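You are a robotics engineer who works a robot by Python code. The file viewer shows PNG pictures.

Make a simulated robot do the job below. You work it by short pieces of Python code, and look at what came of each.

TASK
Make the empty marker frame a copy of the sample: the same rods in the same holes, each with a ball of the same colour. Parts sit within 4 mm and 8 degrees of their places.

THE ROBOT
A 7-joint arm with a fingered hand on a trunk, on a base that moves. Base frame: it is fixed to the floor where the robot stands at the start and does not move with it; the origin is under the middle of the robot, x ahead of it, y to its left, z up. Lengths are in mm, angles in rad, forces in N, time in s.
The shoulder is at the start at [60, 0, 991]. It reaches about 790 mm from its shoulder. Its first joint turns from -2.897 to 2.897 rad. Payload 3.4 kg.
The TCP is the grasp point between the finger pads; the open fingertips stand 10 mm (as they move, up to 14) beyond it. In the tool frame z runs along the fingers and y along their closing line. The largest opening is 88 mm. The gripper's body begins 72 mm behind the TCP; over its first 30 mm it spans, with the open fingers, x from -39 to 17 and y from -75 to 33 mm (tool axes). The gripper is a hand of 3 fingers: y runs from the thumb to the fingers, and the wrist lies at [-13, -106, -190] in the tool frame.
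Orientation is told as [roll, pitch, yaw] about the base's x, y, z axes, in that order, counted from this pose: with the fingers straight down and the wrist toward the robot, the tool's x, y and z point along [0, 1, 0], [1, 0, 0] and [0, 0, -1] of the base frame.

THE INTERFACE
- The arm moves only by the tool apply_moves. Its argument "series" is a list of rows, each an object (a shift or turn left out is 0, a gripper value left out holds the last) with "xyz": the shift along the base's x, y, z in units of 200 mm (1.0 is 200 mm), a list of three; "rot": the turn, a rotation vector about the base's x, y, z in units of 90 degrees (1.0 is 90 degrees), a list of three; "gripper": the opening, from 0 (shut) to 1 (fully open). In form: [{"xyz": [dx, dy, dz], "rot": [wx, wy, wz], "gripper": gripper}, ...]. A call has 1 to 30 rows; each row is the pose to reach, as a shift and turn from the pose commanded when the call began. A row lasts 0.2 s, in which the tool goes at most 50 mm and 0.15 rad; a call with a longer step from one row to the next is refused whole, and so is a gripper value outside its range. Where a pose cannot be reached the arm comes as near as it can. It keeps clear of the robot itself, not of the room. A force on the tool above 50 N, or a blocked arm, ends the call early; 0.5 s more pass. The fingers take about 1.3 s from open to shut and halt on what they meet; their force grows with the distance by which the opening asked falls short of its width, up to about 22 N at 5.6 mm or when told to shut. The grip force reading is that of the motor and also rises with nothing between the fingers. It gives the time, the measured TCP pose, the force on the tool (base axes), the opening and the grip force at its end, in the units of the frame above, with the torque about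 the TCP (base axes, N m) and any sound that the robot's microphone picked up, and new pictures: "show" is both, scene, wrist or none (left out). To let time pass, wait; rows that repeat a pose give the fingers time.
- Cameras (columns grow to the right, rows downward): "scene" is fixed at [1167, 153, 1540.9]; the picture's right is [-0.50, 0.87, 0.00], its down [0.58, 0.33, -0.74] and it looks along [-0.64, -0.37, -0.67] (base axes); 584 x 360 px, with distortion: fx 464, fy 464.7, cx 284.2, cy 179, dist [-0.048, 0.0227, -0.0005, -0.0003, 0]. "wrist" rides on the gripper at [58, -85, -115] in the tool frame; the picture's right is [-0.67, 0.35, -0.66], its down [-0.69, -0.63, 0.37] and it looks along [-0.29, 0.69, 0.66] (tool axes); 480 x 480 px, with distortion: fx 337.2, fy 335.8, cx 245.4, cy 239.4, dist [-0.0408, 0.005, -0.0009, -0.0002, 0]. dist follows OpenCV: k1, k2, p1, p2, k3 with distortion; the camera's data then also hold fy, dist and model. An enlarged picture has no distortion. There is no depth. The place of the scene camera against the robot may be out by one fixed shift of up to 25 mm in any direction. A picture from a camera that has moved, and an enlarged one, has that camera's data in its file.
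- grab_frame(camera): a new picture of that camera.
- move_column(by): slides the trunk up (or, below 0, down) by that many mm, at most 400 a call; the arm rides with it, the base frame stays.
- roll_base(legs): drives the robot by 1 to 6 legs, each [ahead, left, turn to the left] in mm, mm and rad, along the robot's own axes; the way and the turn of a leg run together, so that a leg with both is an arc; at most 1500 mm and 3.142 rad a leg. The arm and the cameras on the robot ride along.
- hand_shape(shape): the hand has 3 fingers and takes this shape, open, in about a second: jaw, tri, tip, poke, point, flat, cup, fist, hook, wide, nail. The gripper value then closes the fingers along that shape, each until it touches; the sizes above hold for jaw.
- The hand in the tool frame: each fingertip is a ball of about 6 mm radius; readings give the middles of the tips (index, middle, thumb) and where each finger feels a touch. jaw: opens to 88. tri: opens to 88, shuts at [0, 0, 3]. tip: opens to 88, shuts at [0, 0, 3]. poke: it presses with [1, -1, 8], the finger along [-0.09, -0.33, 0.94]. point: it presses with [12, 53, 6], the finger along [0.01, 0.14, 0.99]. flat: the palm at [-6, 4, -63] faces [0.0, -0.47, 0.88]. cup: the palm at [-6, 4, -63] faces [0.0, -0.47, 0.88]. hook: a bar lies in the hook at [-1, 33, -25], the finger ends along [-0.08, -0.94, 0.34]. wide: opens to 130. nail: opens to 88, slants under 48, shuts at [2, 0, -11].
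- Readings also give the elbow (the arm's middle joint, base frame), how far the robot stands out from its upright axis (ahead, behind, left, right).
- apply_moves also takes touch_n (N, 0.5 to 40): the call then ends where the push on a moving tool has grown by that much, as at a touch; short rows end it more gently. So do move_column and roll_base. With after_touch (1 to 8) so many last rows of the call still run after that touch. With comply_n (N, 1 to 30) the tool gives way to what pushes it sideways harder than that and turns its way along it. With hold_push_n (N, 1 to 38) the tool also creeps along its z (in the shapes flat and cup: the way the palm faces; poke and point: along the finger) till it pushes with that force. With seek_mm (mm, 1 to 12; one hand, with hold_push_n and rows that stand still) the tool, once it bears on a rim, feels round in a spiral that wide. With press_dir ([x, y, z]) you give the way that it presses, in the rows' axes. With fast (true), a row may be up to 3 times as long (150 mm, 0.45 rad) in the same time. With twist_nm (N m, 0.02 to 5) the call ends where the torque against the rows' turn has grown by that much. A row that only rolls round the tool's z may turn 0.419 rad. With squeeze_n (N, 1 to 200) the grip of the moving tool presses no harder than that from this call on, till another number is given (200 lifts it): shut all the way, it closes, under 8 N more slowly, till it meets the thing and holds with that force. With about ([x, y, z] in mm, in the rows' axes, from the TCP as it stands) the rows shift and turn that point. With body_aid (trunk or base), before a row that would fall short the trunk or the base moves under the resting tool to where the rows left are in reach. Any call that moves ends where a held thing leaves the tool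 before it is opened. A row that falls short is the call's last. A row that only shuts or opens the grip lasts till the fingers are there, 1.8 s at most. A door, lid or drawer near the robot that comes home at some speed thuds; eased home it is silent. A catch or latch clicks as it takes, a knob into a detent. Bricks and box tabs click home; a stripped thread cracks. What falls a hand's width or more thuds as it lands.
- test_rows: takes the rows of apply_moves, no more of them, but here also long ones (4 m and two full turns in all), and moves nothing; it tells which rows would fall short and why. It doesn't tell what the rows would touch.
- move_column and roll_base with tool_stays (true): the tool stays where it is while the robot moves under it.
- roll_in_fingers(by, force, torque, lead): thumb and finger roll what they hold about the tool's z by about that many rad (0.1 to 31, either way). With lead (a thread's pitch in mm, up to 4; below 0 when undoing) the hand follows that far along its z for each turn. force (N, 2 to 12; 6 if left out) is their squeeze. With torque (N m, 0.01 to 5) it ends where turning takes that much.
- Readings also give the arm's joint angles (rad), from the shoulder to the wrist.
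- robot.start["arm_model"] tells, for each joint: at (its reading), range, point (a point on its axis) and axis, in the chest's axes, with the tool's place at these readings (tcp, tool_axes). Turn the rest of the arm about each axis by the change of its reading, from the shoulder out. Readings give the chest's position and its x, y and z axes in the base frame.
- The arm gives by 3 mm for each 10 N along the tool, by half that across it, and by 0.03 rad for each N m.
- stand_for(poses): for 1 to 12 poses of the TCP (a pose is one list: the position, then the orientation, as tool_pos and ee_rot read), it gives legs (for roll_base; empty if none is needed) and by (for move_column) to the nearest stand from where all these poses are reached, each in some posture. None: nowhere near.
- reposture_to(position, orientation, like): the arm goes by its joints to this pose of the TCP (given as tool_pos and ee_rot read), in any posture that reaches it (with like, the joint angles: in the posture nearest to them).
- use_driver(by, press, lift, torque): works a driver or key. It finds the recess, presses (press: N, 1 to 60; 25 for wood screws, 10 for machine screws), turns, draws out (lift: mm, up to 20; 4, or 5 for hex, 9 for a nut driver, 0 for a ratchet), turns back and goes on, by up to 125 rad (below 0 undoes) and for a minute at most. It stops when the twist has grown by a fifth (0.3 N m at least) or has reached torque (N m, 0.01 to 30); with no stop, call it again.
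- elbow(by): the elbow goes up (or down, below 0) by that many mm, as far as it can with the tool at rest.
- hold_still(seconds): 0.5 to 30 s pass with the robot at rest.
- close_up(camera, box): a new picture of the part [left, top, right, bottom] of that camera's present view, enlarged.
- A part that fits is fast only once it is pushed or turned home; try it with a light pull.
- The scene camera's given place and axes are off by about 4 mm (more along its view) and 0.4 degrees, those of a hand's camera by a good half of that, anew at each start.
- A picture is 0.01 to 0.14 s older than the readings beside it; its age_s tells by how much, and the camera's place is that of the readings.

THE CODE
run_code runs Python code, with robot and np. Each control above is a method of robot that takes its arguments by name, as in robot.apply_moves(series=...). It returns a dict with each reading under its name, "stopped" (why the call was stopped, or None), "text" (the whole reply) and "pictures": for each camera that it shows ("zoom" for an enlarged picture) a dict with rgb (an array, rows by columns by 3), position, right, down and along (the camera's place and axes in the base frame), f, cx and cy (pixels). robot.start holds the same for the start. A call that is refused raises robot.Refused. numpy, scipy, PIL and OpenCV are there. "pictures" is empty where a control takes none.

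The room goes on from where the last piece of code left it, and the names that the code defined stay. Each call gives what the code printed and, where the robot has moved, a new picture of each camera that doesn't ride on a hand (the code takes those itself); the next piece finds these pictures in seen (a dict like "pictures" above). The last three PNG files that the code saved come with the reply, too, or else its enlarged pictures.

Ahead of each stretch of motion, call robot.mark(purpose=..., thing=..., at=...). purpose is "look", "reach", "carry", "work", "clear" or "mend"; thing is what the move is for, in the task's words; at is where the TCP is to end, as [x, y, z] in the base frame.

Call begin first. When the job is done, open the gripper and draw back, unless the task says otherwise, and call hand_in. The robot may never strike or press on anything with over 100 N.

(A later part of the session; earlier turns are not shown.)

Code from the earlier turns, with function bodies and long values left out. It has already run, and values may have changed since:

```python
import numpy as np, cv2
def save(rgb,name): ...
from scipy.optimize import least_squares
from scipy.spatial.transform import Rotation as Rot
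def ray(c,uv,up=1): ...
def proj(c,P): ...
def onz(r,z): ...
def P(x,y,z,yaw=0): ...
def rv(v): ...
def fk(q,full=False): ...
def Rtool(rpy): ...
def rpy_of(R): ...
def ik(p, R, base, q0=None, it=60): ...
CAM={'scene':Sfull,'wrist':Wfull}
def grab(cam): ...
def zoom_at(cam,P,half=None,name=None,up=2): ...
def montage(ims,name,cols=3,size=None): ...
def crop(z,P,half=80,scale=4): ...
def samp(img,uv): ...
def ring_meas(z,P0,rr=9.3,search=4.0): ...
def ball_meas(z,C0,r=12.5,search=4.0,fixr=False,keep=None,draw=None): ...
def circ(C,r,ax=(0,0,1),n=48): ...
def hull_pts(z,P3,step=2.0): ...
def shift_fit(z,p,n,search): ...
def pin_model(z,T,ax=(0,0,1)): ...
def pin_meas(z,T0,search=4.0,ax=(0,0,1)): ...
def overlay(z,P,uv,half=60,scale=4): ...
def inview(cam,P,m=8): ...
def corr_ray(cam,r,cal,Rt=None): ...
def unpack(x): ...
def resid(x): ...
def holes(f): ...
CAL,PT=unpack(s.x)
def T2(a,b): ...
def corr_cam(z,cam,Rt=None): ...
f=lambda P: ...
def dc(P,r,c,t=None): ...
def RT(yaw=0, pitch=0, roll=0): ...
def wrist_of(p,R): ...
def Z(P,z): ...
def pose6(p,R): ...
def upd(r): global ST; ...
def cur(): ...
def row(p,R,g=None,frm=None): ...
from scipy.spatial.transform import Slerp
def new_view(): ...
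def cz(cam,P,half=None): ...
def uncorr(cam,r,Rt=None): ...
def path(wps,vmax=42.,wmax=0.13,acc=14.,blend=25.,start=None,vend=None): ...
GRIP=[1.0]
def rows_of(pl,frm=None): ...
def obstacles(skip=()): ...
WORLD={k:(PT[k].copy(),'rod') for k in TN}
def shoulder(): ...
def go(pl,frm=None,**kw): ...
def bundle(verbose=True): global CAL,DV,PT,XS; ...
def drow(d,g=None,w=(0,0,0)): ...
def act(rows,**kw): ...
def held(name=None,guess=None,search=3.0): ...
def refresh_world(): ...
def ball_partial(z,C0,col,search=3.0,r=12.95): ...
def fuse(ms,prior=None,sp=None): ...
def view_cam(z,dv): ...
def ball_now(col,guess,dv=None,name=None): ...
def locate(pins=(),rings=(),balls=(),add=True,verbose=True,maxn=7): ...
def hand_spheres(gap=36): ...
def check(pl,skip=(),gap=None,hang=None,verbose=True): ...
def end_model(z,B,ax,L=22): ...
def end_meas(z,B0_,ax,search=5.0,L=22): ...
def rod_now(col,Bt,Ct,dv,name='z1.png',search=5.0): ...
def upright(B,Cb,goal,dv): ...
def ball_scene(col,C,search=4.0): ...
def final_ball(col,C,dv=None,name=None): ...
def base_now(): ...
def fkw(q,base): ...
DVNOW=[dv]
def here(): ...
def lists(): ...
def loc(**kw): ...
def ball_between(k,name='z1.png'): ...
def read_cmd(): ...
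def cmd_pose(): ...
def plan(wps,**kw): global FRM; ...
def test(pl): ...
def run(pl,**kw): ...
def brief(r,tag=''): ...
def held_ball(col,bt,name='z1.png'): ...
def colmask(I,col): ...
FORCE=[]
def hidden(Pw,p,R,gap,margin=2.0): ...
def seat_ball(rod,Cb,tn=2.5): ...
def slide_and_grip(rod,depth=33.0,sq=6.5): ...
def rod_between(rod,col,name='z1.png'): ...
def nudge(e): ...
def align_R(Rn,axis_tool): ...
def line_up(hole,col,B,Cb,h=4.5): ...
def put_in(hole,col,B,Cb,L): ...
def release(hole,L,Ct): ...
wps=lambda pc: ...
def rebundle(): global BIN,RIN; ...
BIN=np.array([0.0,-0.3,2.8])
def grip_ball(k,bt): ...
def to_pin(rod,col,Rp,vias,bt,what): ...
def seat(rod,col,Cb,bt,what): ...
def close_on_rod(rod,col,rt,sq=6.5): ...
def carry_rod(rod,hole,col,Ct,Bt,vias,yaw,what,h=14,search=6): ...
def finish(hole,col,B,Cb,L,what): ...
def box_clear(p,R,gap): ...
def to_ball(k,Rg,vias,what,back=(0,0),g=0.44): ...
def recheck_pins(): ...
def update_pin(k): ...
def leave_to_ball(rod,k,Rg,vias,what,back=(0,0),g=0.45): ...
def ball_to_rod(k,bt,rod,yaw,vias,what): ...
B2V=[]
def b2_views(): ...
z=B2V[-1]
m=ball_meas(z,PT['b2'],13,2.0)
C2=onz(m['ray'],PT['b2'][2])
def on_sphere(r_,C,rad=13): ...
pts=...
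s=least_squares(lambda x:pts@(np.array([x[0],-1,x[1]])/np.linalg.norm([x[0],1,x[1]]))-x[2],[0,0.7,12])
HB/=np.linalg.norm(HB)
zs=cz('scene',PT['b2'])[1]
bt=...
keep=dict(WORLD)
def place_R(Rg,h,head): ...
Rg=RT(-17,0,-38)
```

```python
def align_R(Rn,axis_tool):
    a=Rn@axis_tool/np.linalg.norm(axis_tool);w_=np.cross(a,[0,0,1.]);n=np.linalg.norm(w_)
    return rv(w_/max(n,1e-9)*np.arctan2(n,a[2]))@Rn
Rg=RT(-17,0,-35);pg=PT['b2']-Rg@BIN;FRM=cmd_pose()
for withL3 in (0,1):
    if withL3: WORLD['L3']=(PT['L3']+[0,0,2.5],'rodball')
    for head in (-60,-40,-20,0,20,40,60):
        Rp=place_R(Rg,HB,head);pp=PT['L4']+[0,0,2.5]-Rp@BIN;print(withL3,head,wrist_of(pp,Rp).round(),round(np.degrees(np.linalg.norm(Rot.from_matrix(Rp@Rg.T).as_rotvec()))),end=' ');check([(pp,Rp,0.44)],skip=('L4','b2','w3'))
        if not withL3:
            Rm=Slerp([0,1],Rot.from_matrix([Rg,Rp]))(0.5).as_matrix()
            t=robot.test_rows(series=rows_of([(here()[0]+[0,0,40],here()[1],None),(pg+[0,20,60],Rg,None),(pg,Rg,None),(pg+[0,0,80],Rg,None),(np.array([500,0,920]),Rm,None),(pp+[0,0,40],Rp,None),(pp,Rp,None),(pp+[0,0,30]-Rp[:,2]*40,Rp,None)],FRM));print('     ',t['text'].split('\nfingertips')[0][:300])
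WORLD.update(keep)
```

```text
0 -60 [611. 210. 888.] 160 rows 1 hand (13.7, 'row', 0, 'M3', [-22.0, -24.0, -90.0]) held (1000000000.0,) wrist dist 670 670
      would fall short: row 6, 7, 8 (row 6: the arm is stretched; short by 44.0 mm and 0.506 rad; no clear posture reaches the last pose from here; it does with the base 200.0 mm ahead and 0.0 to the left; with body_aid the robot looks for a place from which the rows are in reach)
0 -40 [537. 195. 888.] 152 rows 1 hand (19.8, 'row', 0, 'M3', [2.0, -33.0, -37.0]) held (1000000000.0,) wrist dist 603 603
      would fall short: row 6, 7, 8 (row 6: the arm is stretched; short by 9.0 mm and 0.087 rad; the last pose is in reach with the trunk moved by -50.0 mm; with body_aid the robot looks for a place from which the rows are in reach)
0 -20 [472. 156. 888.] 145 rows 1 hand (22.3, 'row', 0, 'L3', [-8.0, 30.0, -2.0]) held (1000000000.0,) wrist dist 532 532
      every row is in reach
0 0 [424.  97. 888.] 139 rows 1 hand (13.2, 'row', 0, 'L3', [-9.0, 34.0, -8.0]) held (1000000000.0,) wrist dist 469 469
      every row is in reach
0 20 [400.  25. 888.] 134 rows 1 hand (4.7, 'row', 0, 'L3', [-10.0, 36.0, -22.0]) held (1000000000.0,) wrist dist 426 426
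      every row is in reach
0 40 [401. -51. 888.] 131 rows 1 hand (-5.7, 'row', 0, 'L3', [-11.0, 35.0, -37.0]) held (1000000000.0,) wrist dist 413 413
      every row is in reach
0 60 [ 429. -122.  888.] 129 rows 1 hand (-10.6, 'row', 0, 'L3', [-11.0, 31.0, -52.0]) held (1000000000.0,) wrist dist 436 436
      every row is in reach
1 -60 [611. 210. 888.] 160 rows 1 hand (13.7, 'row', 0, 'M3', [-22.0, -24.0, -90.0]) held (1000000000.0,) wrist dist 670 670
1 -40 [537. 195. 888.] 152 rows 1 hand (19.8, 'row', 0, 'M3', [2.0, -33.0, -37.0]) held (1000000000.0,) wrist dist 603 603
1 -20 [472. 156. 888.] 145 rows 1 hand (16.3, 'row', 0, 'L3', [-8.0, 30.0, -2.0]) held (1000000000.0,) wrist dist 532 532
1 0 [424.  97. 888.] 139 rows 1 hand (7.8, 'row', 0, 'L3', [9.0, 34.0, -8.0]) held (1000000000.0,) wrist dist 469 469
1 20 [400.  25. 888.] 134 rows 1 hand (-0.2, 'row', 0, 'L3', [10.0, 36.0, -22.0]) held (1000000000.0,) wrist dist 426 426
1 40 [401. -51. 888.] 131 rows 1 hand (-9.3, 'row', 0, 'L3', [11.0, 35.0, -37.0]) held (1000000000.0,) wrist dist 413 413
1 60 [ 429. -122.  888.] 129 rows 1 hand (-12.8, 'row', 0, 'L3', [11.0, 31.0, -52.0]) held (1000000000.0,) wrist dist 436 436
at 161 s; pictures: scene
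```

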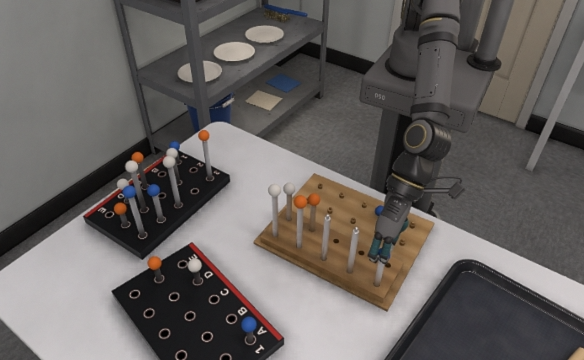

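```python
bt=leave_to_ball('M3','w3',RT(3),[([520,42,905],RT(-4),0.45,45)],'white ball for a long rod')
if bt is not None and np.linalg.norm((bt-BIN)[:2])<3.5:
    Cb,bt,up=ball_to_rod('w3',bt,'L3',-25,lambda p,R,Rp:[(p+[5,0,60],R,0,30),([510,-20,940],rv([0,0,np.radians(-15)])@R,0,50)],'white ball on a long rod')
```

```text
rows 11 hand (8.4, 'row', 0, 'M3', [-7.0, 26.0, 3.0]) held (1000000000.0,) wrist dist 286 484
 t 161.9 pos [620.0, 53.5, 875.2] rot [-0.002, 0.001, -0.171] F [0.1, -0.7, -0.5] gap 37.8 gf 0.0 q [-0.3   0.9   0.02  1.38  2.31 -0.4  -1.96] stop 
    {'mean force': [0.13, -0.19, 0.79]}
 t 165.3 pos [404.8, 26.8, 789.1] rot [0.001, 0.001, 0.051] F [1.6, 0.1, 0.0] gap 38.1 gf 0.0 q [-1.37  1.12 -0.9   2.32  2.66  0.57 -1.68] stop 
locate [0.6  0.1  0.04] [0.01 0.02 0.04] {'w3': np.float64(0.01), 'B1': np.float64(0.03), 'B2': np.float64(0.03), 'B3': np.float64(0.02)}
w3 moved [-0.    0.04  0.  ] r 12.94 102 in tool [ 0.74 -1.66 17.05] error [ 0.74 -1.36 14.25]
shift [ -1.42   0.68 -14.25]
 t 167.9 pos [403.2, 28.2, 774.1] rot [0.001, 0.001, 0.051] F [-0.3, -0.3, -0.8] gap 17.6 gf 4.9 q [-1.38  1.18 -0.87  2.3   2.71  0.59 -1.68] stop 
    {'touch': [[6.1, 10.0, 4.4], [-6.0, 10.2, 4.2], [-0.4, -12.5, 2.6]]}
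tips [[8.6, 14.0, 3.4], [-6.9, 14.3, 3.1], [0.5, -17.9, 2.6]]
locate [-0.27 -0.46 -0.33] [-0.01 -0.   -0.02] {'B1': np.float64(0.04), 'B2': np.float64(0.03), 'C3': np.float64(0.03)}
ball [402.78  27.36 771.26] in tool [-0.37 -0.17  2.52] n 104 None miss 1.87
rows 12 hand (17.6, 'row', 11, 'L3', [0.0, -16.0, 3.0]) held (7.5, 'row', 11, 'L3') wrist dist 286 463
rows 1 hand (28.3, 'row', 0, 'L2', [-8.0, 29.0, -2.0]) held (1000000000.0,) wrist dist 462 462
 t 171.5 pos [612.8, -67.4, 934.9] rot [-0.004, -0.002, -0.434] F [0.3, 0.5, 0.5] gap 18.1 gf 8.4 q [-0.16  0.7  -0.06  1.51  2.45 -0.46 -2.03] stop 
    {'touch': [[6.5, 9.7, 4.1], [-6.1, 11.3, 3.6], [0.1, -13.1, 3.7]]}
locate [-0.09 -0.23 -1.15] [-0.03  0.03 -0.  ] {'L3': np.float64(0.05), 'L4': np.float64(0.02), 'B1': np.float64(0.03), 'C1': np.float64(0.07), 'B2': np.float64(0.06), 'C2': np.float64(0.02), 'B3': np.float64(0.1)}
ball [612.54 -67.91 932.34] in tool [-0.32 -0.04  1.41] n 118 102 miss 0.42
pin-ball [  0.03  -0.63 -22.92]
 t 173.7 pos [611.6, -69.0, 914.5] rot [-0.004, -0.002, -0.434] F [0.5, -0.7, 1.4] gap 18.2 gf 7.7 q [-0.18  0.74 -0.09  1.52  2.41 -0.42 -1.97] stop 
    {'touch': [[6.3, 9.9, 3.5], [-7.1, 11.2, 3.7], [0.3, -12.9, 3.2]]}
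locate [ 0.43  0.11 -0.59] [-0.02  0.02 -0.05] {'L4': np.float64(0.04), 'B1': np.float64(0.04), 'C1': np.float64(0.02), 'B2': np.float64(0.05), 'C2': np.float64(0.05), 'B3': np.float64(0.01), 'A3': np.float64(0.02)}
ball [611.36 -69.28 912.03] in tool [-0.62 -0.44  1.88] n 120 100 miss 0.16
above seat 0.1 [-1.21 -0.74]
at 174 s; pictures: scene, z1.png, z2.png
```

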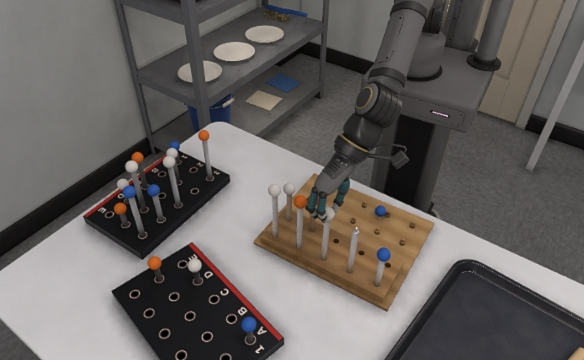

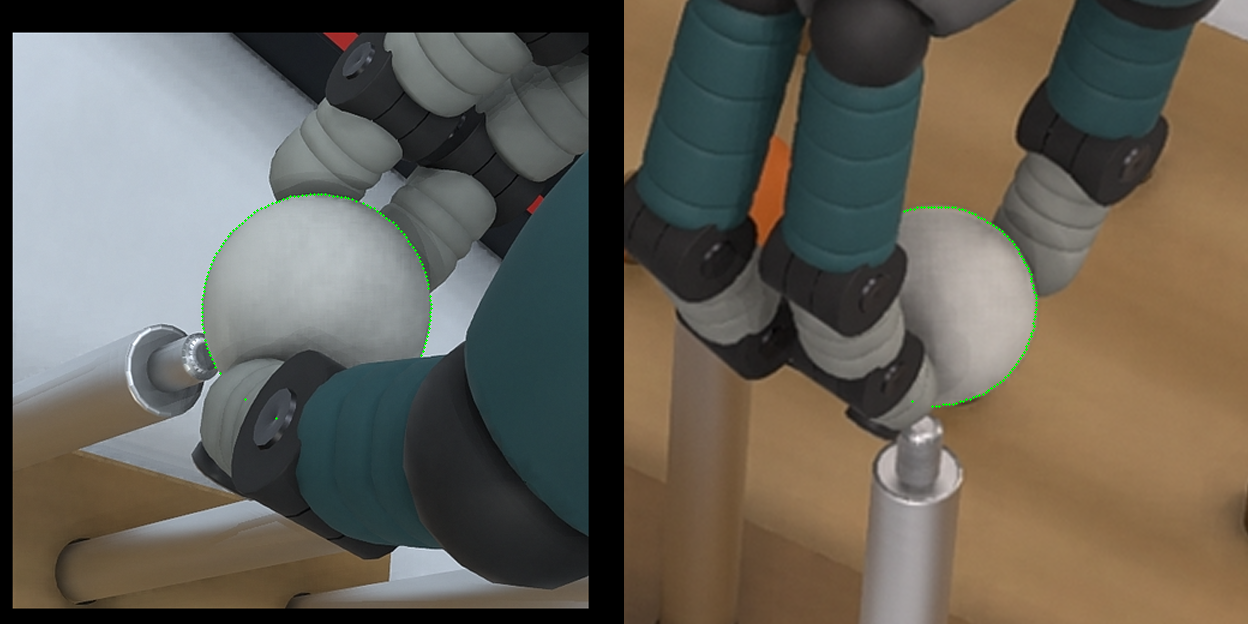

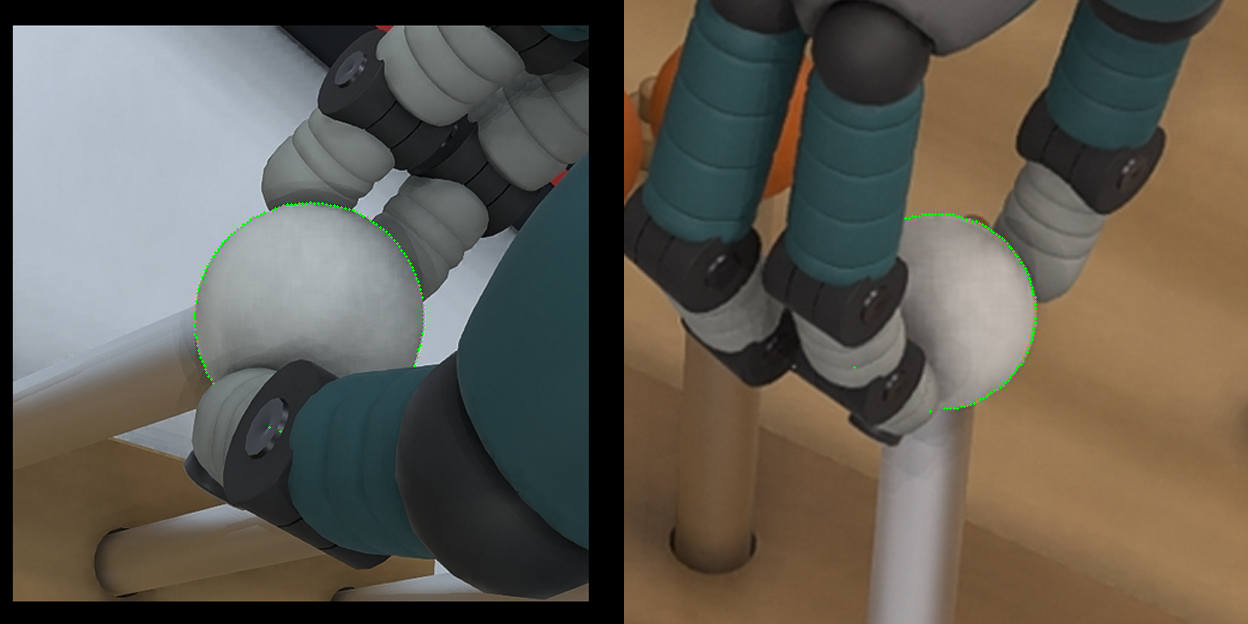

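```python
zs=cz('scene',PT['b2'])[1];save(overlay(zs,C2,proj(zs,circ(C2+12.35*HB,4.1,HB,20)),50,7),'z3.png')
Rg=RT(-17,0,-35);pg=PT['b2']-Rg@BIN;Rp=place_R(Rg,HB,-10);pp=PT['L4']+[0,0,2.5]-Rp@BIN;FRM=cmd_pose()
sl=Slerp([0,1],Rot.from_matrix([Rg,Rp]))
t=robot.test_rows(series=rows_of([(here()[0]+[0,0,40],here()[1],None),(np.array([500,-30,930]),RT(-20,0,-15),None),(pg+[0,0,60],Rg,None),(pg,Rg,None),(pg+[0,0,60],Rg,None),(np.array([470,0,900]),sl(0.4).as_matrix(),None),(np.array([540,0,950]),sl(0.85).as_matrix(),None),(pp+[0,0,40],Rp,None),(pp,Rp,None),(pp+[0,0,5]-Rp[:,2]*40,Rp,None)],FRM));print(t['text'][:400])
if t['text'].startswith('every'):
    bt=leave_to_ball('L3','b2',Rg,[([500,-30,925],RT(-20,0,-15),0.45,50)],'tipped blue ball for a long rod',g=0.44)
```

```text
every row is in reach
fingertips at the last pose, as now bent (base frame): [[574.0, -16.0, 922.0], [575.0, -17.0, 907.0], [579.0, 15.0, 915.0]]
rows 11 hand (7.4, 'row', 0, 'L3', [-0.0, -26.0, 3.0]) held (1000000000.0,) wrist dist 373 462
 t 175.1 pos [611.6, -68.1, 913.0] rot [-0.004, -0.002, -0.434] F [-0.5, 0.3, -0.4] gap 37.5 gf 0.1 q [-0.18  0.74 -0.09  1.52  2.41 -0.42 -1.97] stop 
    {'mean force': [-0.01, -0.17, 0.68]}
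 t 177.8 pos [420.7, -14.1, 788.3] rot [-0.612, 0.005, -0.301] F [-1.3, 0.0, -1.1] gap 38.1 gf 0.1 q [-0.78  0.93 -0.2   1.9   1.97 -0.77 -1.34] stop 
locate [ 0.35 -0.29  1.05] [-0. -0.  0.] {'b2': np.float64(0.01)}
b2 moved [-0.01  0.08  0.  ] r 12.96 103 in tool [ 8.09  0.09 14.35] error [ 8.09  0.39 11.55]
at 178 s; pictures: scene, z3.png, z1.png
```

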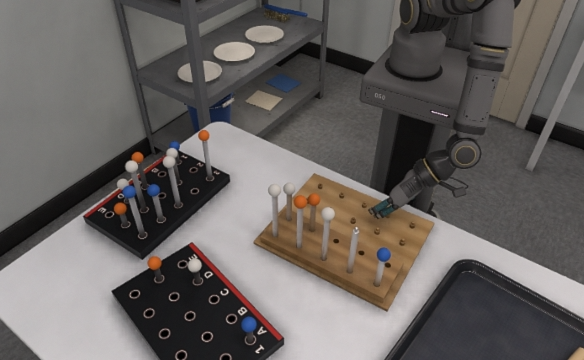

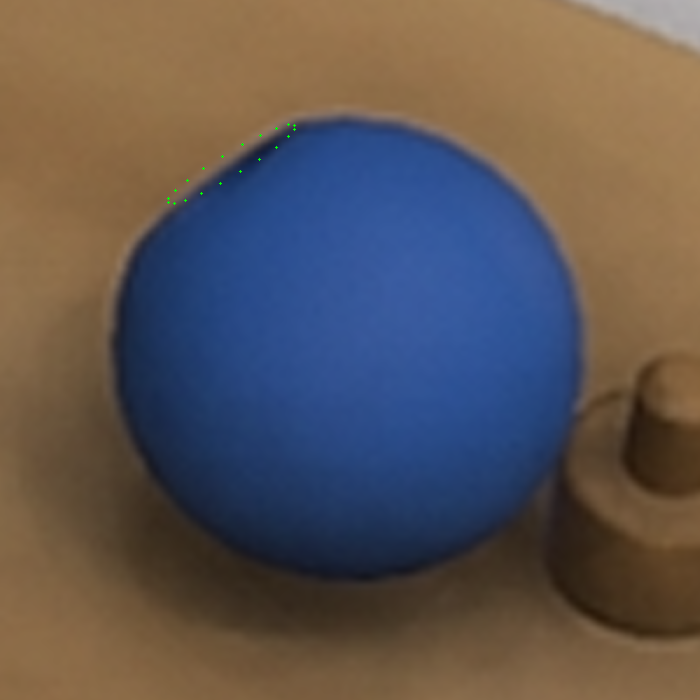

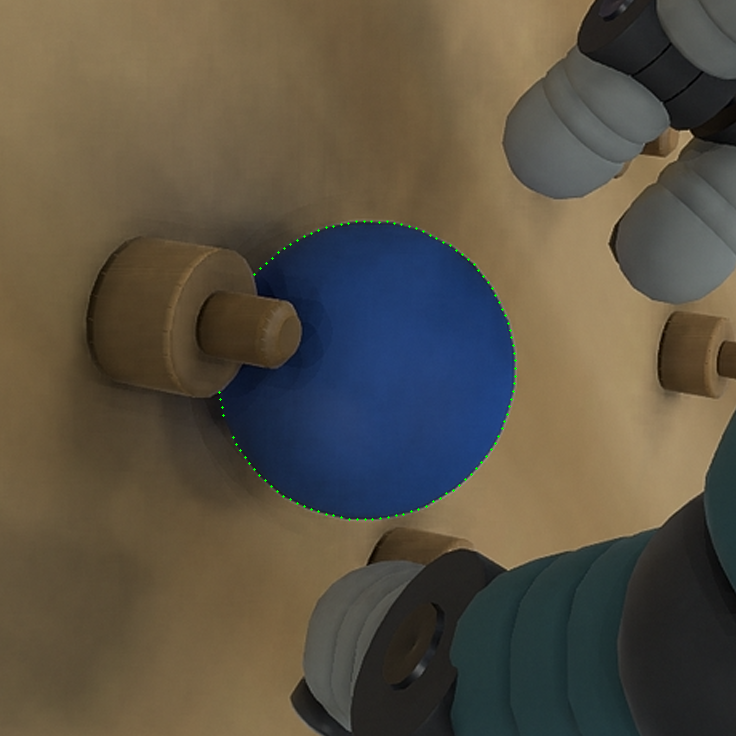

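```python
p,R=here();bt_=R.T@(PT['b2']+[0,0,0.6]-p)
r=grip_ball('b2',bt_)
Cb,bt=held_ball('b',BIN,'z2.png')
zs=cz('scene',Cb)[1];save(overlay(zs,Cb,proj(zs,circ(Cb+12.35*HB,4.1,HB,20)),60,7),'z3.png');print(Cb-C2)
```

```text
shift [  0.32  -0.19 -13.5 ]
 t 180.2 pos [421.1, -15.5, 775.7] rot [-0.61, 0.004, -0.3] F [-0.1, -0.2, 0.6] gap 17.8 gf 4.4 q [-0.78  0.98 -0.2   1.88  1.96 -0.76 -1.31] stop 
    {'touch': [[7.1, 10.4, 3.8], [-3.9, 10.1, 3.4], [-1.3, -14.8, 1.7]]}
tips [[8.0, 14.5, 4.0], [-7.0, 13.9, 2.8], [-1.1, -17.9, 3.0]]
locate [0. 0. 0.] [0. 0. 0.] {}
ball [420.7  -16.22 772.14] in tool [ 1.38 -0.15  3.38] n 100 None miss 1.03
[ 0.11 -0.22 -0.83]
at 180 s; pictures: scene, z2.png, z3.png
```

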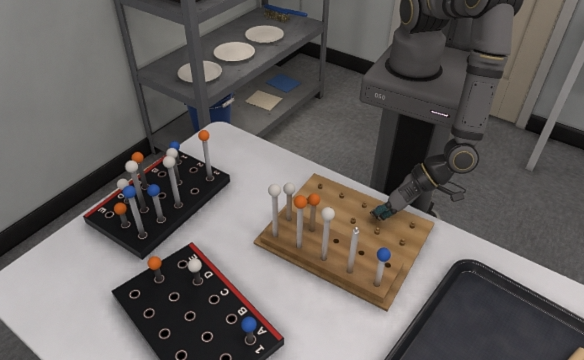

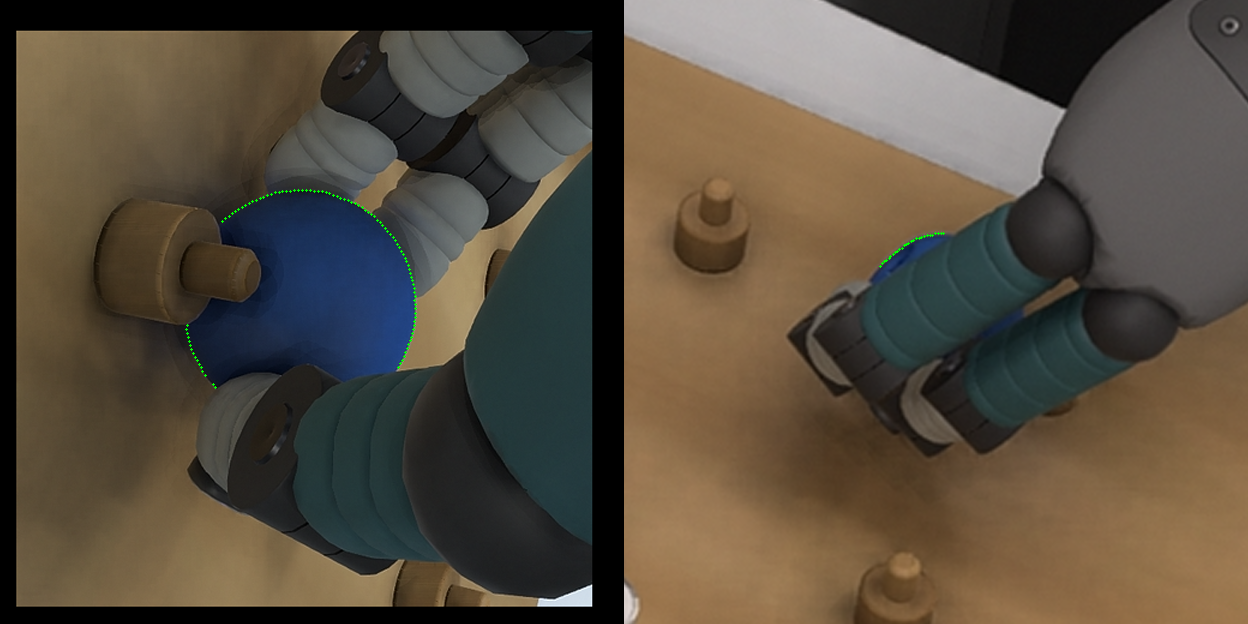

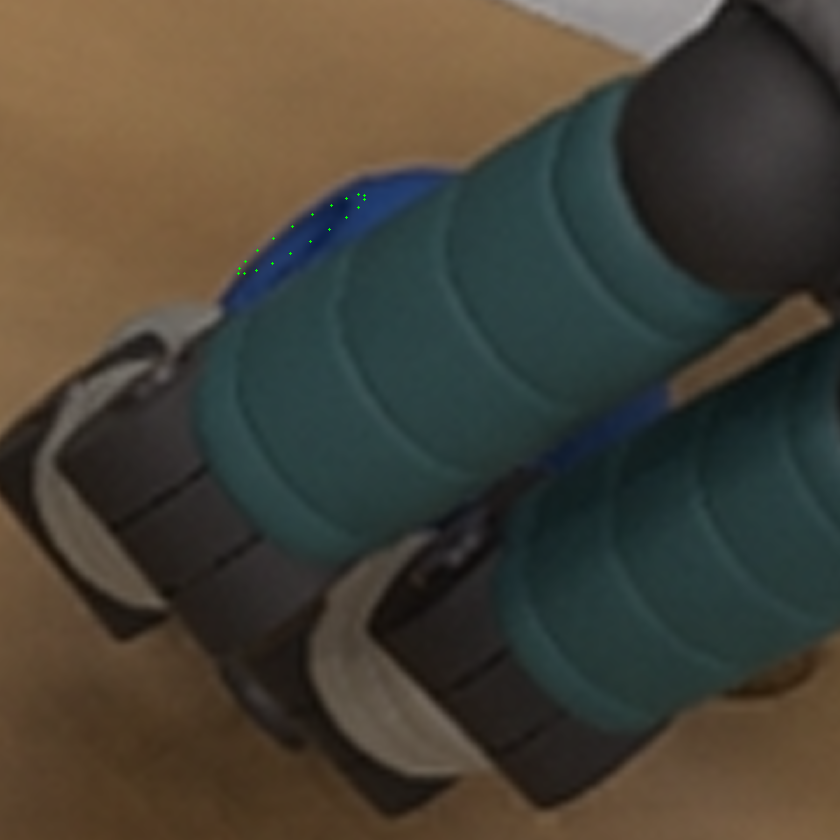

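```python
def avg_zoom(cam,P_,n=8,half=None):
    zz=[cz(cam,P_,half)[1] for _ in range(n)];z=dict(zz[0]);z['rgb']=np.mean([a['rgb'].astype(float) for a in zz],0);return z
za=avg_zoom('scene',Cb)
ms=ball_partial(za,Cb,'b',2.5);zw=view_cam(zoom_at('wrist',Cb,70),np.zeros(6));mw=ball_partial(zw,Cb,'b');print(ms['C'],ms['n'],mw['C'],fuse([ms,mw]),C2)
u0,v0=proj(za,Cb+12*HB)[0];sc=20;hf=22
M=np.array([[sc,0,(hf-u0)*sc],[0,sc,(hf-v0)*sc]],float);im=cv2.warpAffine(za['rgb'],M,(2*hf*sc,)*2,flags=cv2.INTER_CUBIC)
im=np.clip((im-10)*2.0,0,255).astype(np.uint8);save(im,'z1.png')
print(u0,v0,za['f'])
```

```text
[419.42 -15.3  773.18] 26 [420.71 -16.2  772.1 ] [420.3  -15.83 772.61] [420.6  -16.   772.96]
263.38573204937217 148.09888593098702 2740.5
at 180 s; pictures: z1.png
```

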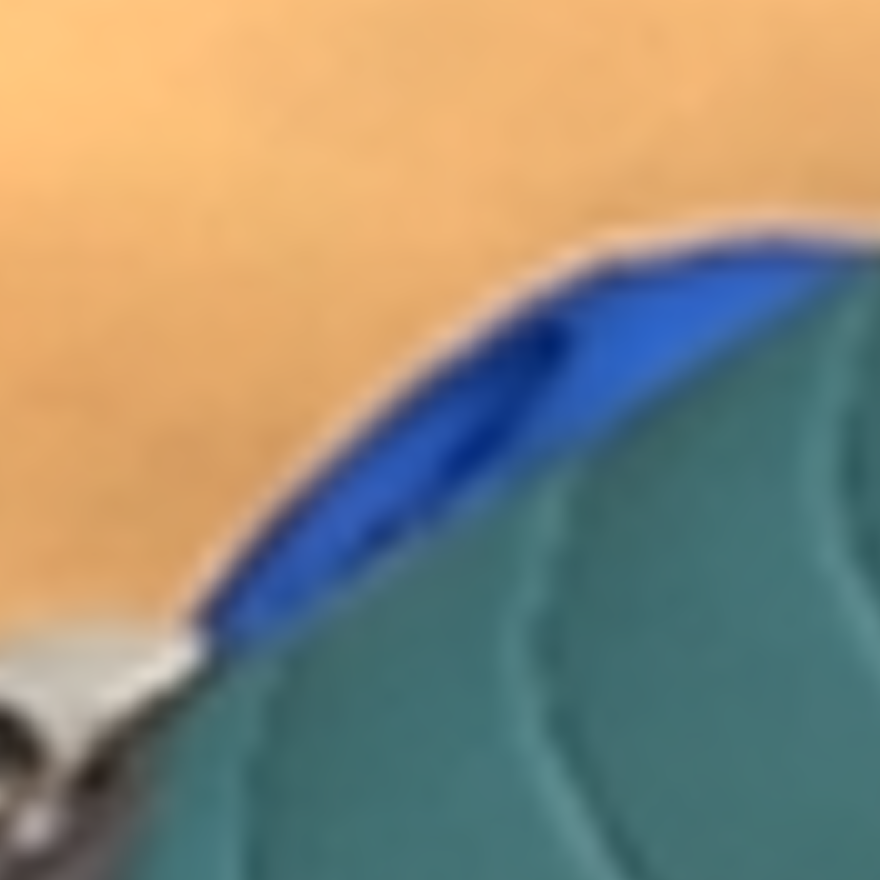

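```python
uvs=np.array([(572,325),(258,598),(385,418),(458,502),(485,335),(548,405),(305,505),(355,562)])/sc+[u0-hf,v0-hf]
Cp=np.array([419.9,-15.6,772.9])
def f(x):
    h=np.array([x[0],-1,x[1]]);h/=np.linalg.norm(h);C=Cp+x[2:5];E=proj(za,circ(C+12.3*h,4.15,h,200))
    d=np.linalg.norm(uvs[:,None]-E[None],axis=2).min(1)
    lim=proj(za,circ(C,12.95,C-za['position'],400));d2=np.linalg.norm((np.array([(780,237),(680,252),(860,245),(205,612)])/sc+[u0-hf,v0-hf])[:,None]-lim[None],axis=2).min(1)
    return np.r_[d/0.5,d2/0.5,x[2:5]/0.5]
s=least_squares(f,[-0.1,0.8,0,0,0],diff_step=1e-2,x_scale=[.1,.1,1,1,1]);H2=np.array([s.x[0],-1,s.x[1]]);H2/=np.linalg.norm(H2);print(H2,s.x[2:],s.fun,'turned',np.degrees(np.arccos(H2@HB)))
im2=im.copy()
for a,c in proj(za,circ(Cp+s.x[2:]+12.3*H2,4.15,H2,40)): cv2.circle(im2,(int((a-u0+hf)*sc),int((c-v0+hf)*sc)),3,(0,255,0),-1)
save(im2,'z1.png')
p,R=here();HT=R.T@H2;print('hole in tool',HT)
Rp=place_R(R,H2,-12);pp=PT['L4']+[0,0,2.5]-Rp@bt;print(Rp,wrist_of(pp,Rp));check([(pp,Rp,0.44)],skip=('L4',))
```

```text
[-0.02 -0.8   0.6 ] [-0.15  0.09  0.12] [ 0.63  0.23  1.26  0.52  0.35  0.48  1.57  0.87  0.95  0.8   0.4   1.44 -0.3   0.18  0.23] turned 12.086308747973483
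hole in tool [-0.98  0.21 -0.06]
[[-0.1  -0.19  0.98]
 [-0.19 -0.96 -0.21]
 [ 0.98 -0.21  0.06]] [448.65 135.53 909.33]
rows 1 hand (11.3, 'row', 0, 'L3', [9.0, 34.0, -8.0]) held (1000000000.0,) wrist dist 495 495
at 180 s; pictures: z1.png
```

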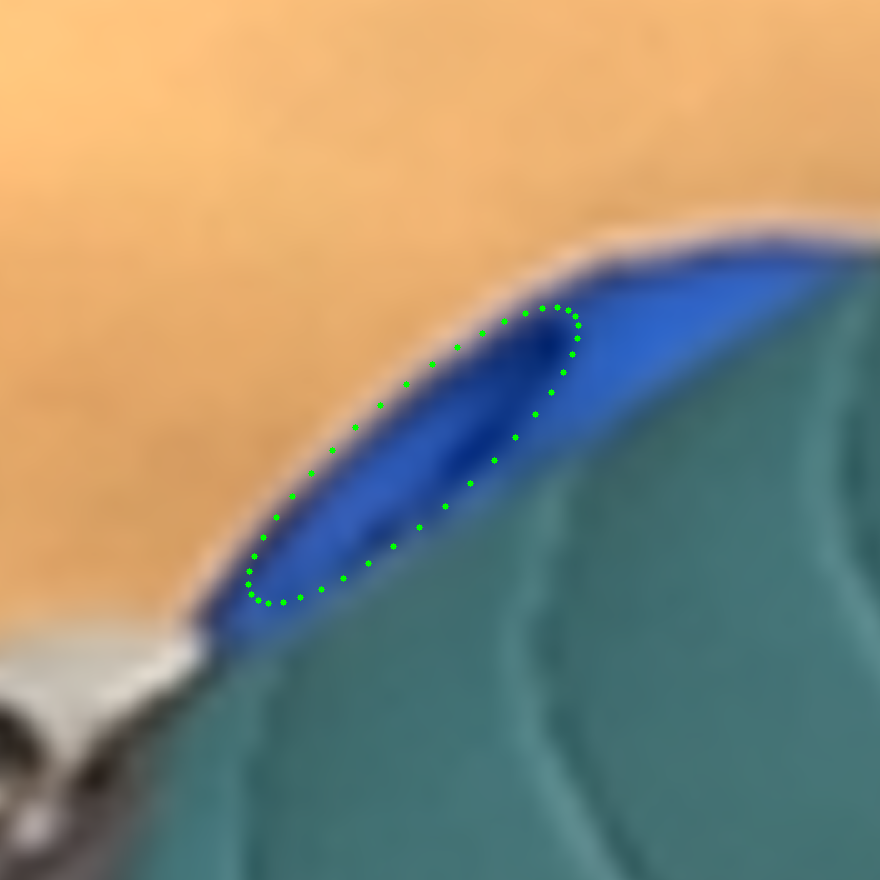

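```python
HT=np.array([-0.982,0.18,-0.06]);HT/=np.linalg.norm(HT)
p,R=here();Rp=place_R(R,R@HT,-12);sl=Slerp([0,1],Rot.from_matrix([R,Rp]));S_=lambda t:sl(t).as_matrix()
bt=np.array([0.8,-0.5,3.0])
hov=PT['L4']+[0,0,24]-Rp@bt
pl=plan([(p+[0,-3,45],R,0,20),(np.array([470,-5,890]),S_(0.4),0,40),(np.array([560,-3,960]),S_(0.88),0,30),(hov+[0,0,22],Rp,0,14),(hov,Rp,0)],vmax=38,wmax=0.125,acc=11)
c_=check(pl[1:],gap=19,hang=(0,0.1));print([box_clear(a[0],a[1],19)['board'] for a in pl[:8]])
if test(pl) and c_[0]>4:
    robot.mark(purpose='carry',thing='tipped blue ball onto a long rod, hole turned down',at=[float(x) for x in (hov-[0,0,21]).round()])
    r=run(pl);FORCE[:]=['L4'];Cb,bt=held_ball('b',bt);FORCE[:]=[];print('pin-ball',PT['L4']-Cb);save(cv2.resize(CAM['wrist']['rgb'],None,fx=2,fy=2),'w.png')
```

```text
rows 25 hand (9.6, 'row', 24, 'L4', [-7.0, 16.0, 3.0]) held (7.1, 'row', 24, 'L4') wrist dist 327 488
[np.float64(10.2), np.float64(28.3), np.float64(52.2), np.float64(61.8), np.float64(68.8), np.float64(76.0), np.float64(83.3), np.float64(90.7)]
 t 186.7 pos [613.4, -8.0, 932.0] rot [1.635, 0.176, -1.771] F [-1.4, -0.9, -0.5] gap 17.3 gf 6.3 q [-0.84  1.28 -0.46  1.34  1.83 -1.13  1.15] stop 
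    {'touch': [[5.9, 9.4, 4.1], [-4.7, 8.6, 2.8], [0.3, -14.1, 1.7]]}
locate [0.88 0.4  0.75] [ 0.   -0.02  0.02] {'A2': np.float64(0.04), 'A3': np.float64(0.03)}
ball [617.1   -7.63 934.59] in tool [ 1.54 -0.84  2.88] n 100 145 miss 0.5
pin-ball [ -1.32  -0.99 -25.16]
at 187 s; pictures: scene, z1.png, w.png
```

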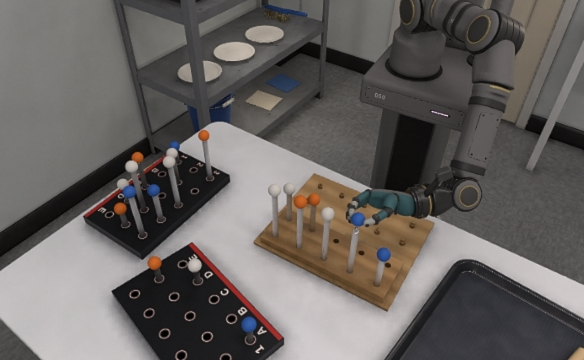

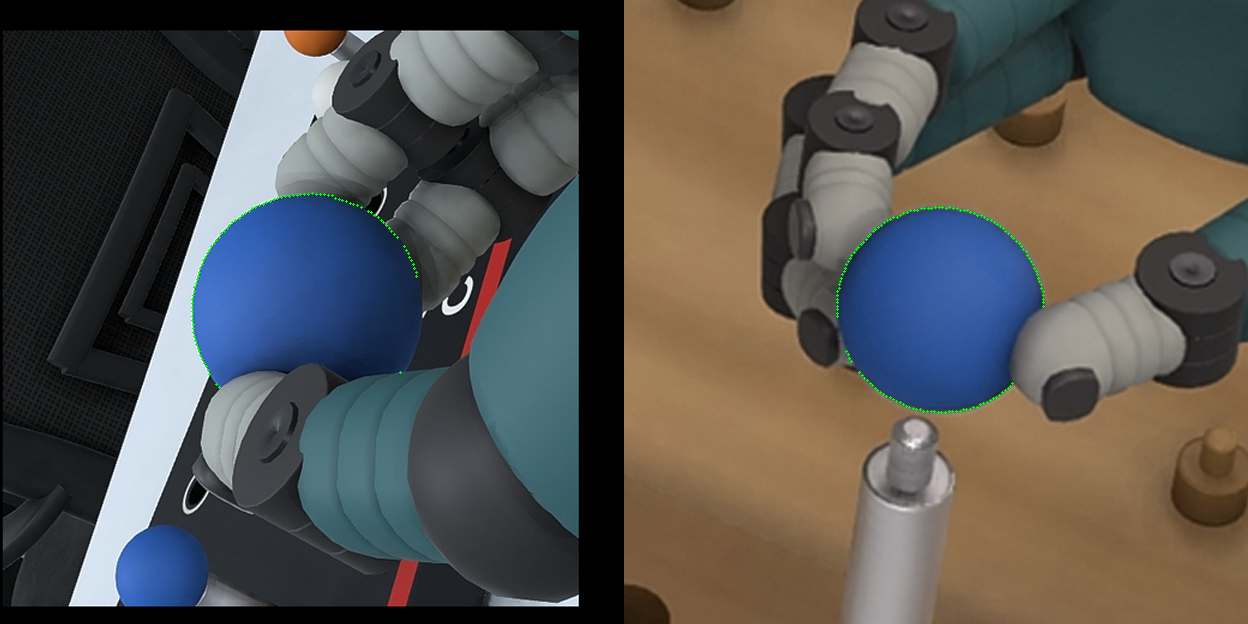

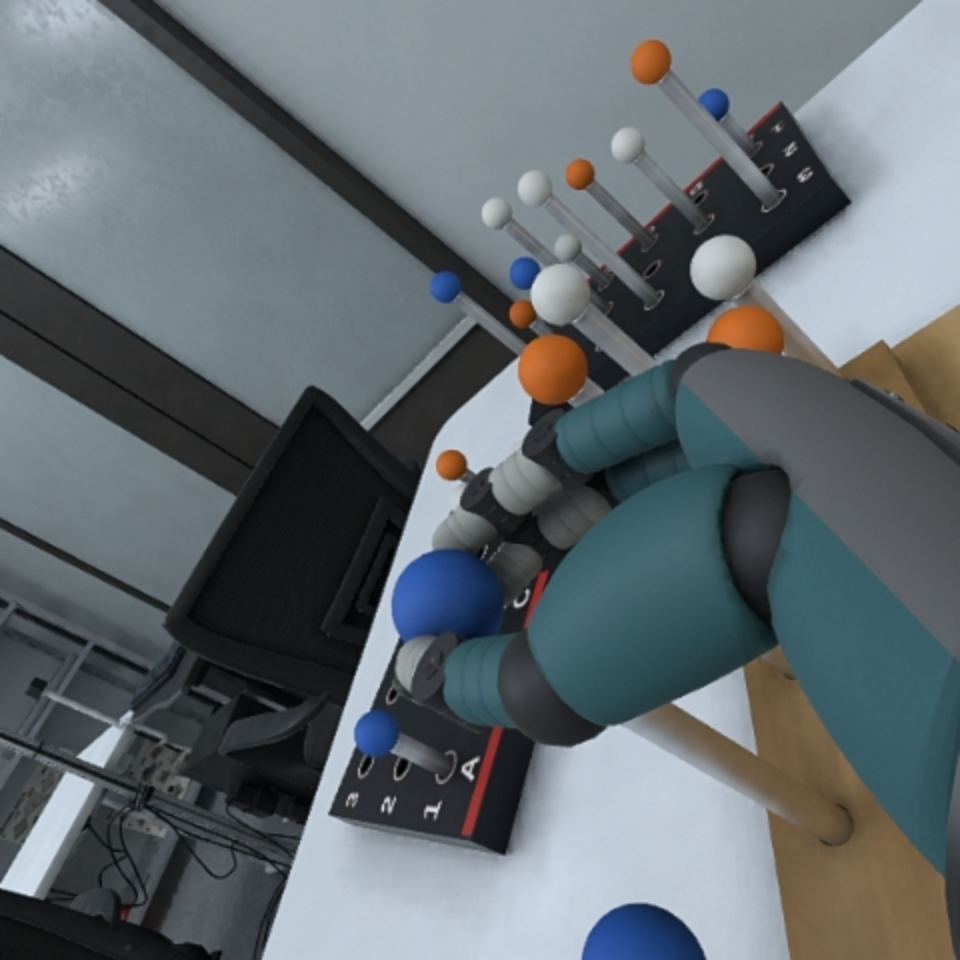

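```python
COL={'M1':'w','M2':'o','M3':'b','L1':'w','L2':'o','L3':'w','L4':'b','A1r':'b','D1r':'w','E2r':'o'}
def landmark(k):
    C=WORLD[k][0];
    if not inview('scene',C,6): return None
    z,zs=cz('scene',C);m=ball_partial(zs,C,COL[k],3.0)
    if m is None or m['n']<70: return None
    return onz(m['ray'],C[2]+(0.1 if k[0] in 'ML' and len(k)==2 else 0.15))
_locate=locate
def loc(**kw):
    pins,rings,balls=lists();p,R=cur();grab('wrist');extra=[]
    for k in COL:
        if k in WORLD and WORLD[k][1]=='rodball' and np.linalg.norm(WORLD[k][0]-p)>45 and inview('wrist',WORLD[k][0],20) and not hidden(WORLD[k][0],p,R,20,8):
            C=landmark(k)
            if C is not None and np.linalg.norm(C-WORLD[k][0])<3: PT['lm'+k]=C;extra.append('lm'+k)
    DVNOW[0]=locate(pins,rings,balls+extra,add=False,**kw)
    for k in extra: PT.pop(k)
    return DVNOW[0]
Cb,bt=held_ball('b',bt);print(update_pin('L4'),'pin-ball',PT['L4']-Cb)
if np.linalg.norm((PT['L4']-Cb)[:2])<3:
    robot.mark(purpose='work',thing='seat the blue ball on the long rod',at=[613,-9,910])
    r=seat_ball('L4',Cb,tn=2.0);Cb,bt=held_ball('b',bt,'z2.png');print('above seat',Cb[2]-PT['L4'][2]-2.5,(Cb-PT['L4'])[:2])
```

```text
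locate [ 1.79 -0.13  0.02] [ 0.03 -0.06  0.01] {'lmL2': np.float64(0.1), 'lmL1': np.float64(0.06), 'lmM1': np.float64(0.06), 'lmA1r': np.float64(0.06), 'A2': np.float64(0.07), 'A3': np.float64(0.04), 'lmE2r': np.float64(0.12)}
ball [617.08  -7.51 934.42] in tool [ 2.08 -1.39  1.87] n 109 144 miss 0.14
[0.18 0.06 0.  ] pin-ball [ -1.12  -1.05 -25.  ]
 t 188.6 pos [611.7, -8.8, 909.3] rot [1.635, 0.176, -1.773] F [-0.3, -0.8, 0.4] gap 17.3 gf 6.8 q [-0.83  1.35 -0.45  1.3   1.83 -1.14  1.17] stop 
    {'touch': [[5.6, 10.4, 4.3], [-4.7, 9.9, 3.1], [1.1, -13.9, 2.5]]}
locate [0.5  0.75 0.43] [0.02 0.05 0.04] {'lmL2': np.float64(0.08), 'lmL1': np.float64(0.04), 'lmM1': np.float64(0.02), 'lmA1r': np.float64(0.08), 'A2': np.float64(0.05), 'A3': np.float64(0.01), 'B3': np.float64(0.03)}
ball [615.63  -8.32 912.67] in tool [ 2.6  -0.93  3.58] n 89 147 miss 0.27
above seat 0.7433626093707062 [-0.33  0.24]
at 189 s; pictures: scene, z1.png, z2.png
```

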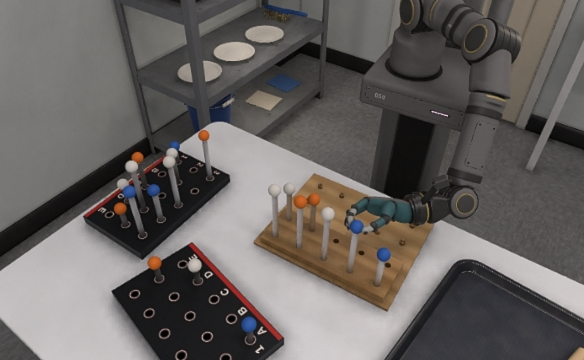

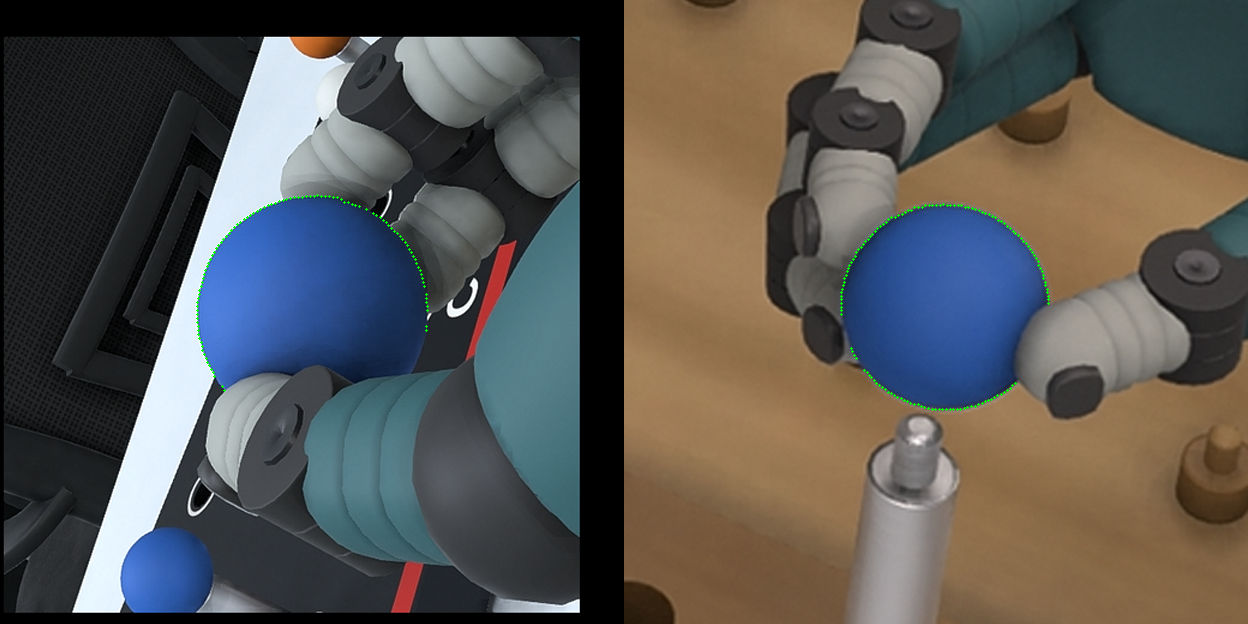

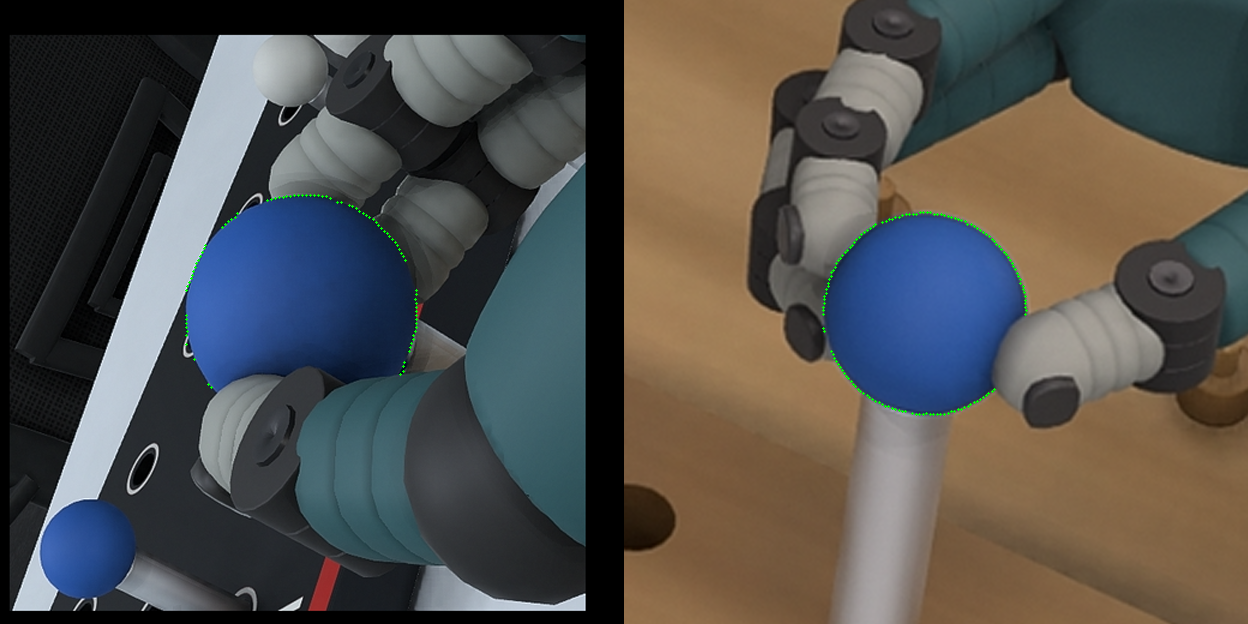

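```python
WORLD['L4']=(PT['L4']+[0,0,2.5],'rodball')
p,R=here();Rn=RT(-60);sl=Slerp([0,1],Rot.from_matrix([R,Rn]));S_=lambda t:sl(t).as_matrix()
print(np.degrees(np.linalg.norm(Rot.from_matrix(Rn@R.T).as_rotvec())))
g0=GRIP[0];GRIP[0]=0.45
pl=plan([(p-R[:,2]*42+[0,0,4],R,0.45,14),(np.array([535,-60,945]),S_(0.55),0.45,40),(np.array([535,-165,935]),Rn,0.45,20),(np.array([549,-186,922]),Rn,0.45)],vmax=40,wmax=0.135,acc=13)
c_=check(pl);ok=test(pl);GRIP[0]=g0
if ok and c_[0]>4:
    robot.mark(purpose='clear',thing='blue ball on its long rod',at=[570,0,915])
    act([drow([0,0,0],0.45)])
    robot.mark(purpose='reach',thing='medium rod with white ball for B2',at=[551,-186,839])
    r=run(pl);dv=loc()
    for k in ('L4','L3','L2','L1','M2','M3'):
        C=landmark(k);print(k,None if C is None else C-WORLD[k][0])
    save(crop(cz('scene',WORLD['L4'][0])[1],WORLD['L4'][0],110,3),'z1.png')
```

```text
104.14295048200671
rows 18 hand (6.8, 'row', 0, 'L4', [0.0, -26.0, 3.0]) held (1000000000.0,) wrist dist 351 491
 t 190.0 pos [611.6, -8.8, 909.4] rot [1.635, 0.176, -1.771] F [0.3, -1.2, -0.5] gap 38.5 gf 0.1 q [-0.83  1.34 -0.45  1.3   1.83 -1.14  1.17] stop 
    {'mean force': [-0.12, 0.08, -0.15]}
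 t 194.1 pos [548.3, -186.3, 922.2] rot [0.002, 0.004, -1.052] F [-0.7, 0.3, -0.2] gap 38.4 gf 0.1 q [-0.11  0.64 -0.17  1.68  2.34 -0.64 -1.49] stop 
locate [-0.19 -0.1   0.25] [ 0.07 -0.03  0.06] {'lmM1': np.float64(0.06), 'lmL1': np.float64(0.09), 'lmM2': np.float64(0.1), 'lmL2': np.float64(0.02), 'lmD1r': np.float64(0.09), 'E1': np.float64(0.06), 'C1': np.float64(0.08)}
L4 [-0.48 -0.41  0.1 ]
L3 [-0.77 -0.37  0.1 ]
L2 [-0.23 -0.35  0.1 ]
L1 [ 0.23 -0.22  0.1 ]
M2 [-0.38 -0.28  0.1 ]
M3 [-0.13  0.01  0.1 ]
at 194 s; pictures: scene, z1.png
```

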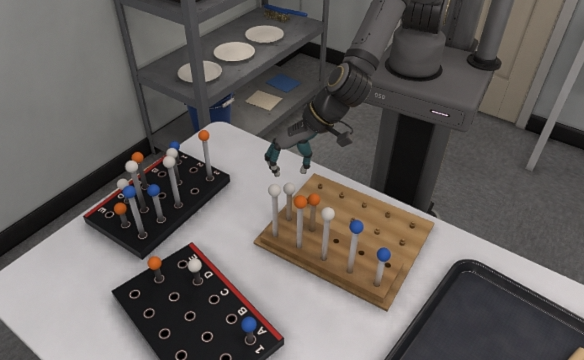

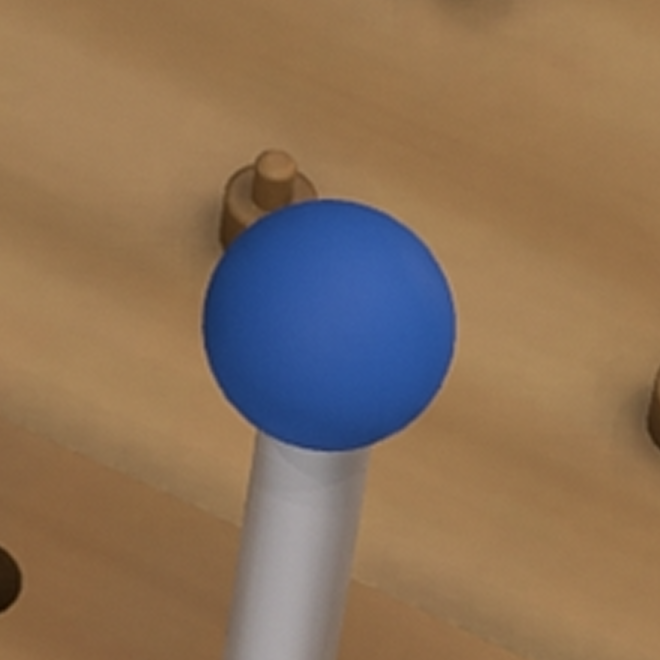

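```python
p,R=here();c_=check([(p,R,0.45)])
if c_[0]>14:
    r=upd(robot.roll_base(legs=[[185,-88,0]],tool_stays=True));brief(r);print(r['robot x, y, heading'],r['chest position'],r['elbow'],r['stands out'])
    dv=loc()
```

```text
rows 1 hand (22.5, 'row', 0, 'L1', [8.0, 30.0, -2.0]) held (1000000000.0,) wrist dist 431 431
 t 198.7 pos [541.6, -187.3, 922.6] rot [0.004, 0.002, -1.053] F [0.1, 0.1, 0.2] gap 38.4 gf 0.0 q [-0.49  0.13 -0.2   2.46  2.08 -0.7  -0.9 ] stop 
[173.4, -177.8, -0.006] [170.7, -177.8, 1104.7] [293.6, -152.1, 1362.3] [408.0, 274.0, 265.0, 264.0]
locate [-0.69  0.3  -0.24] [ 0.   -0.07 -0.  ] {'lmM1': np.float64(0.06), 'lmL1': np.float64(0.08), 'lmM2': np.float64(0.11), 'lmL2': np.float64(0.03), 'lmD1r': np.float64(0.1), 'E1': np.float64(0.08), 'C1': np.float64(0.05)}
at 199 s; pictures: scene, 1246_zoom.png, 1247_zoom.png, 1248_zoom.png
```

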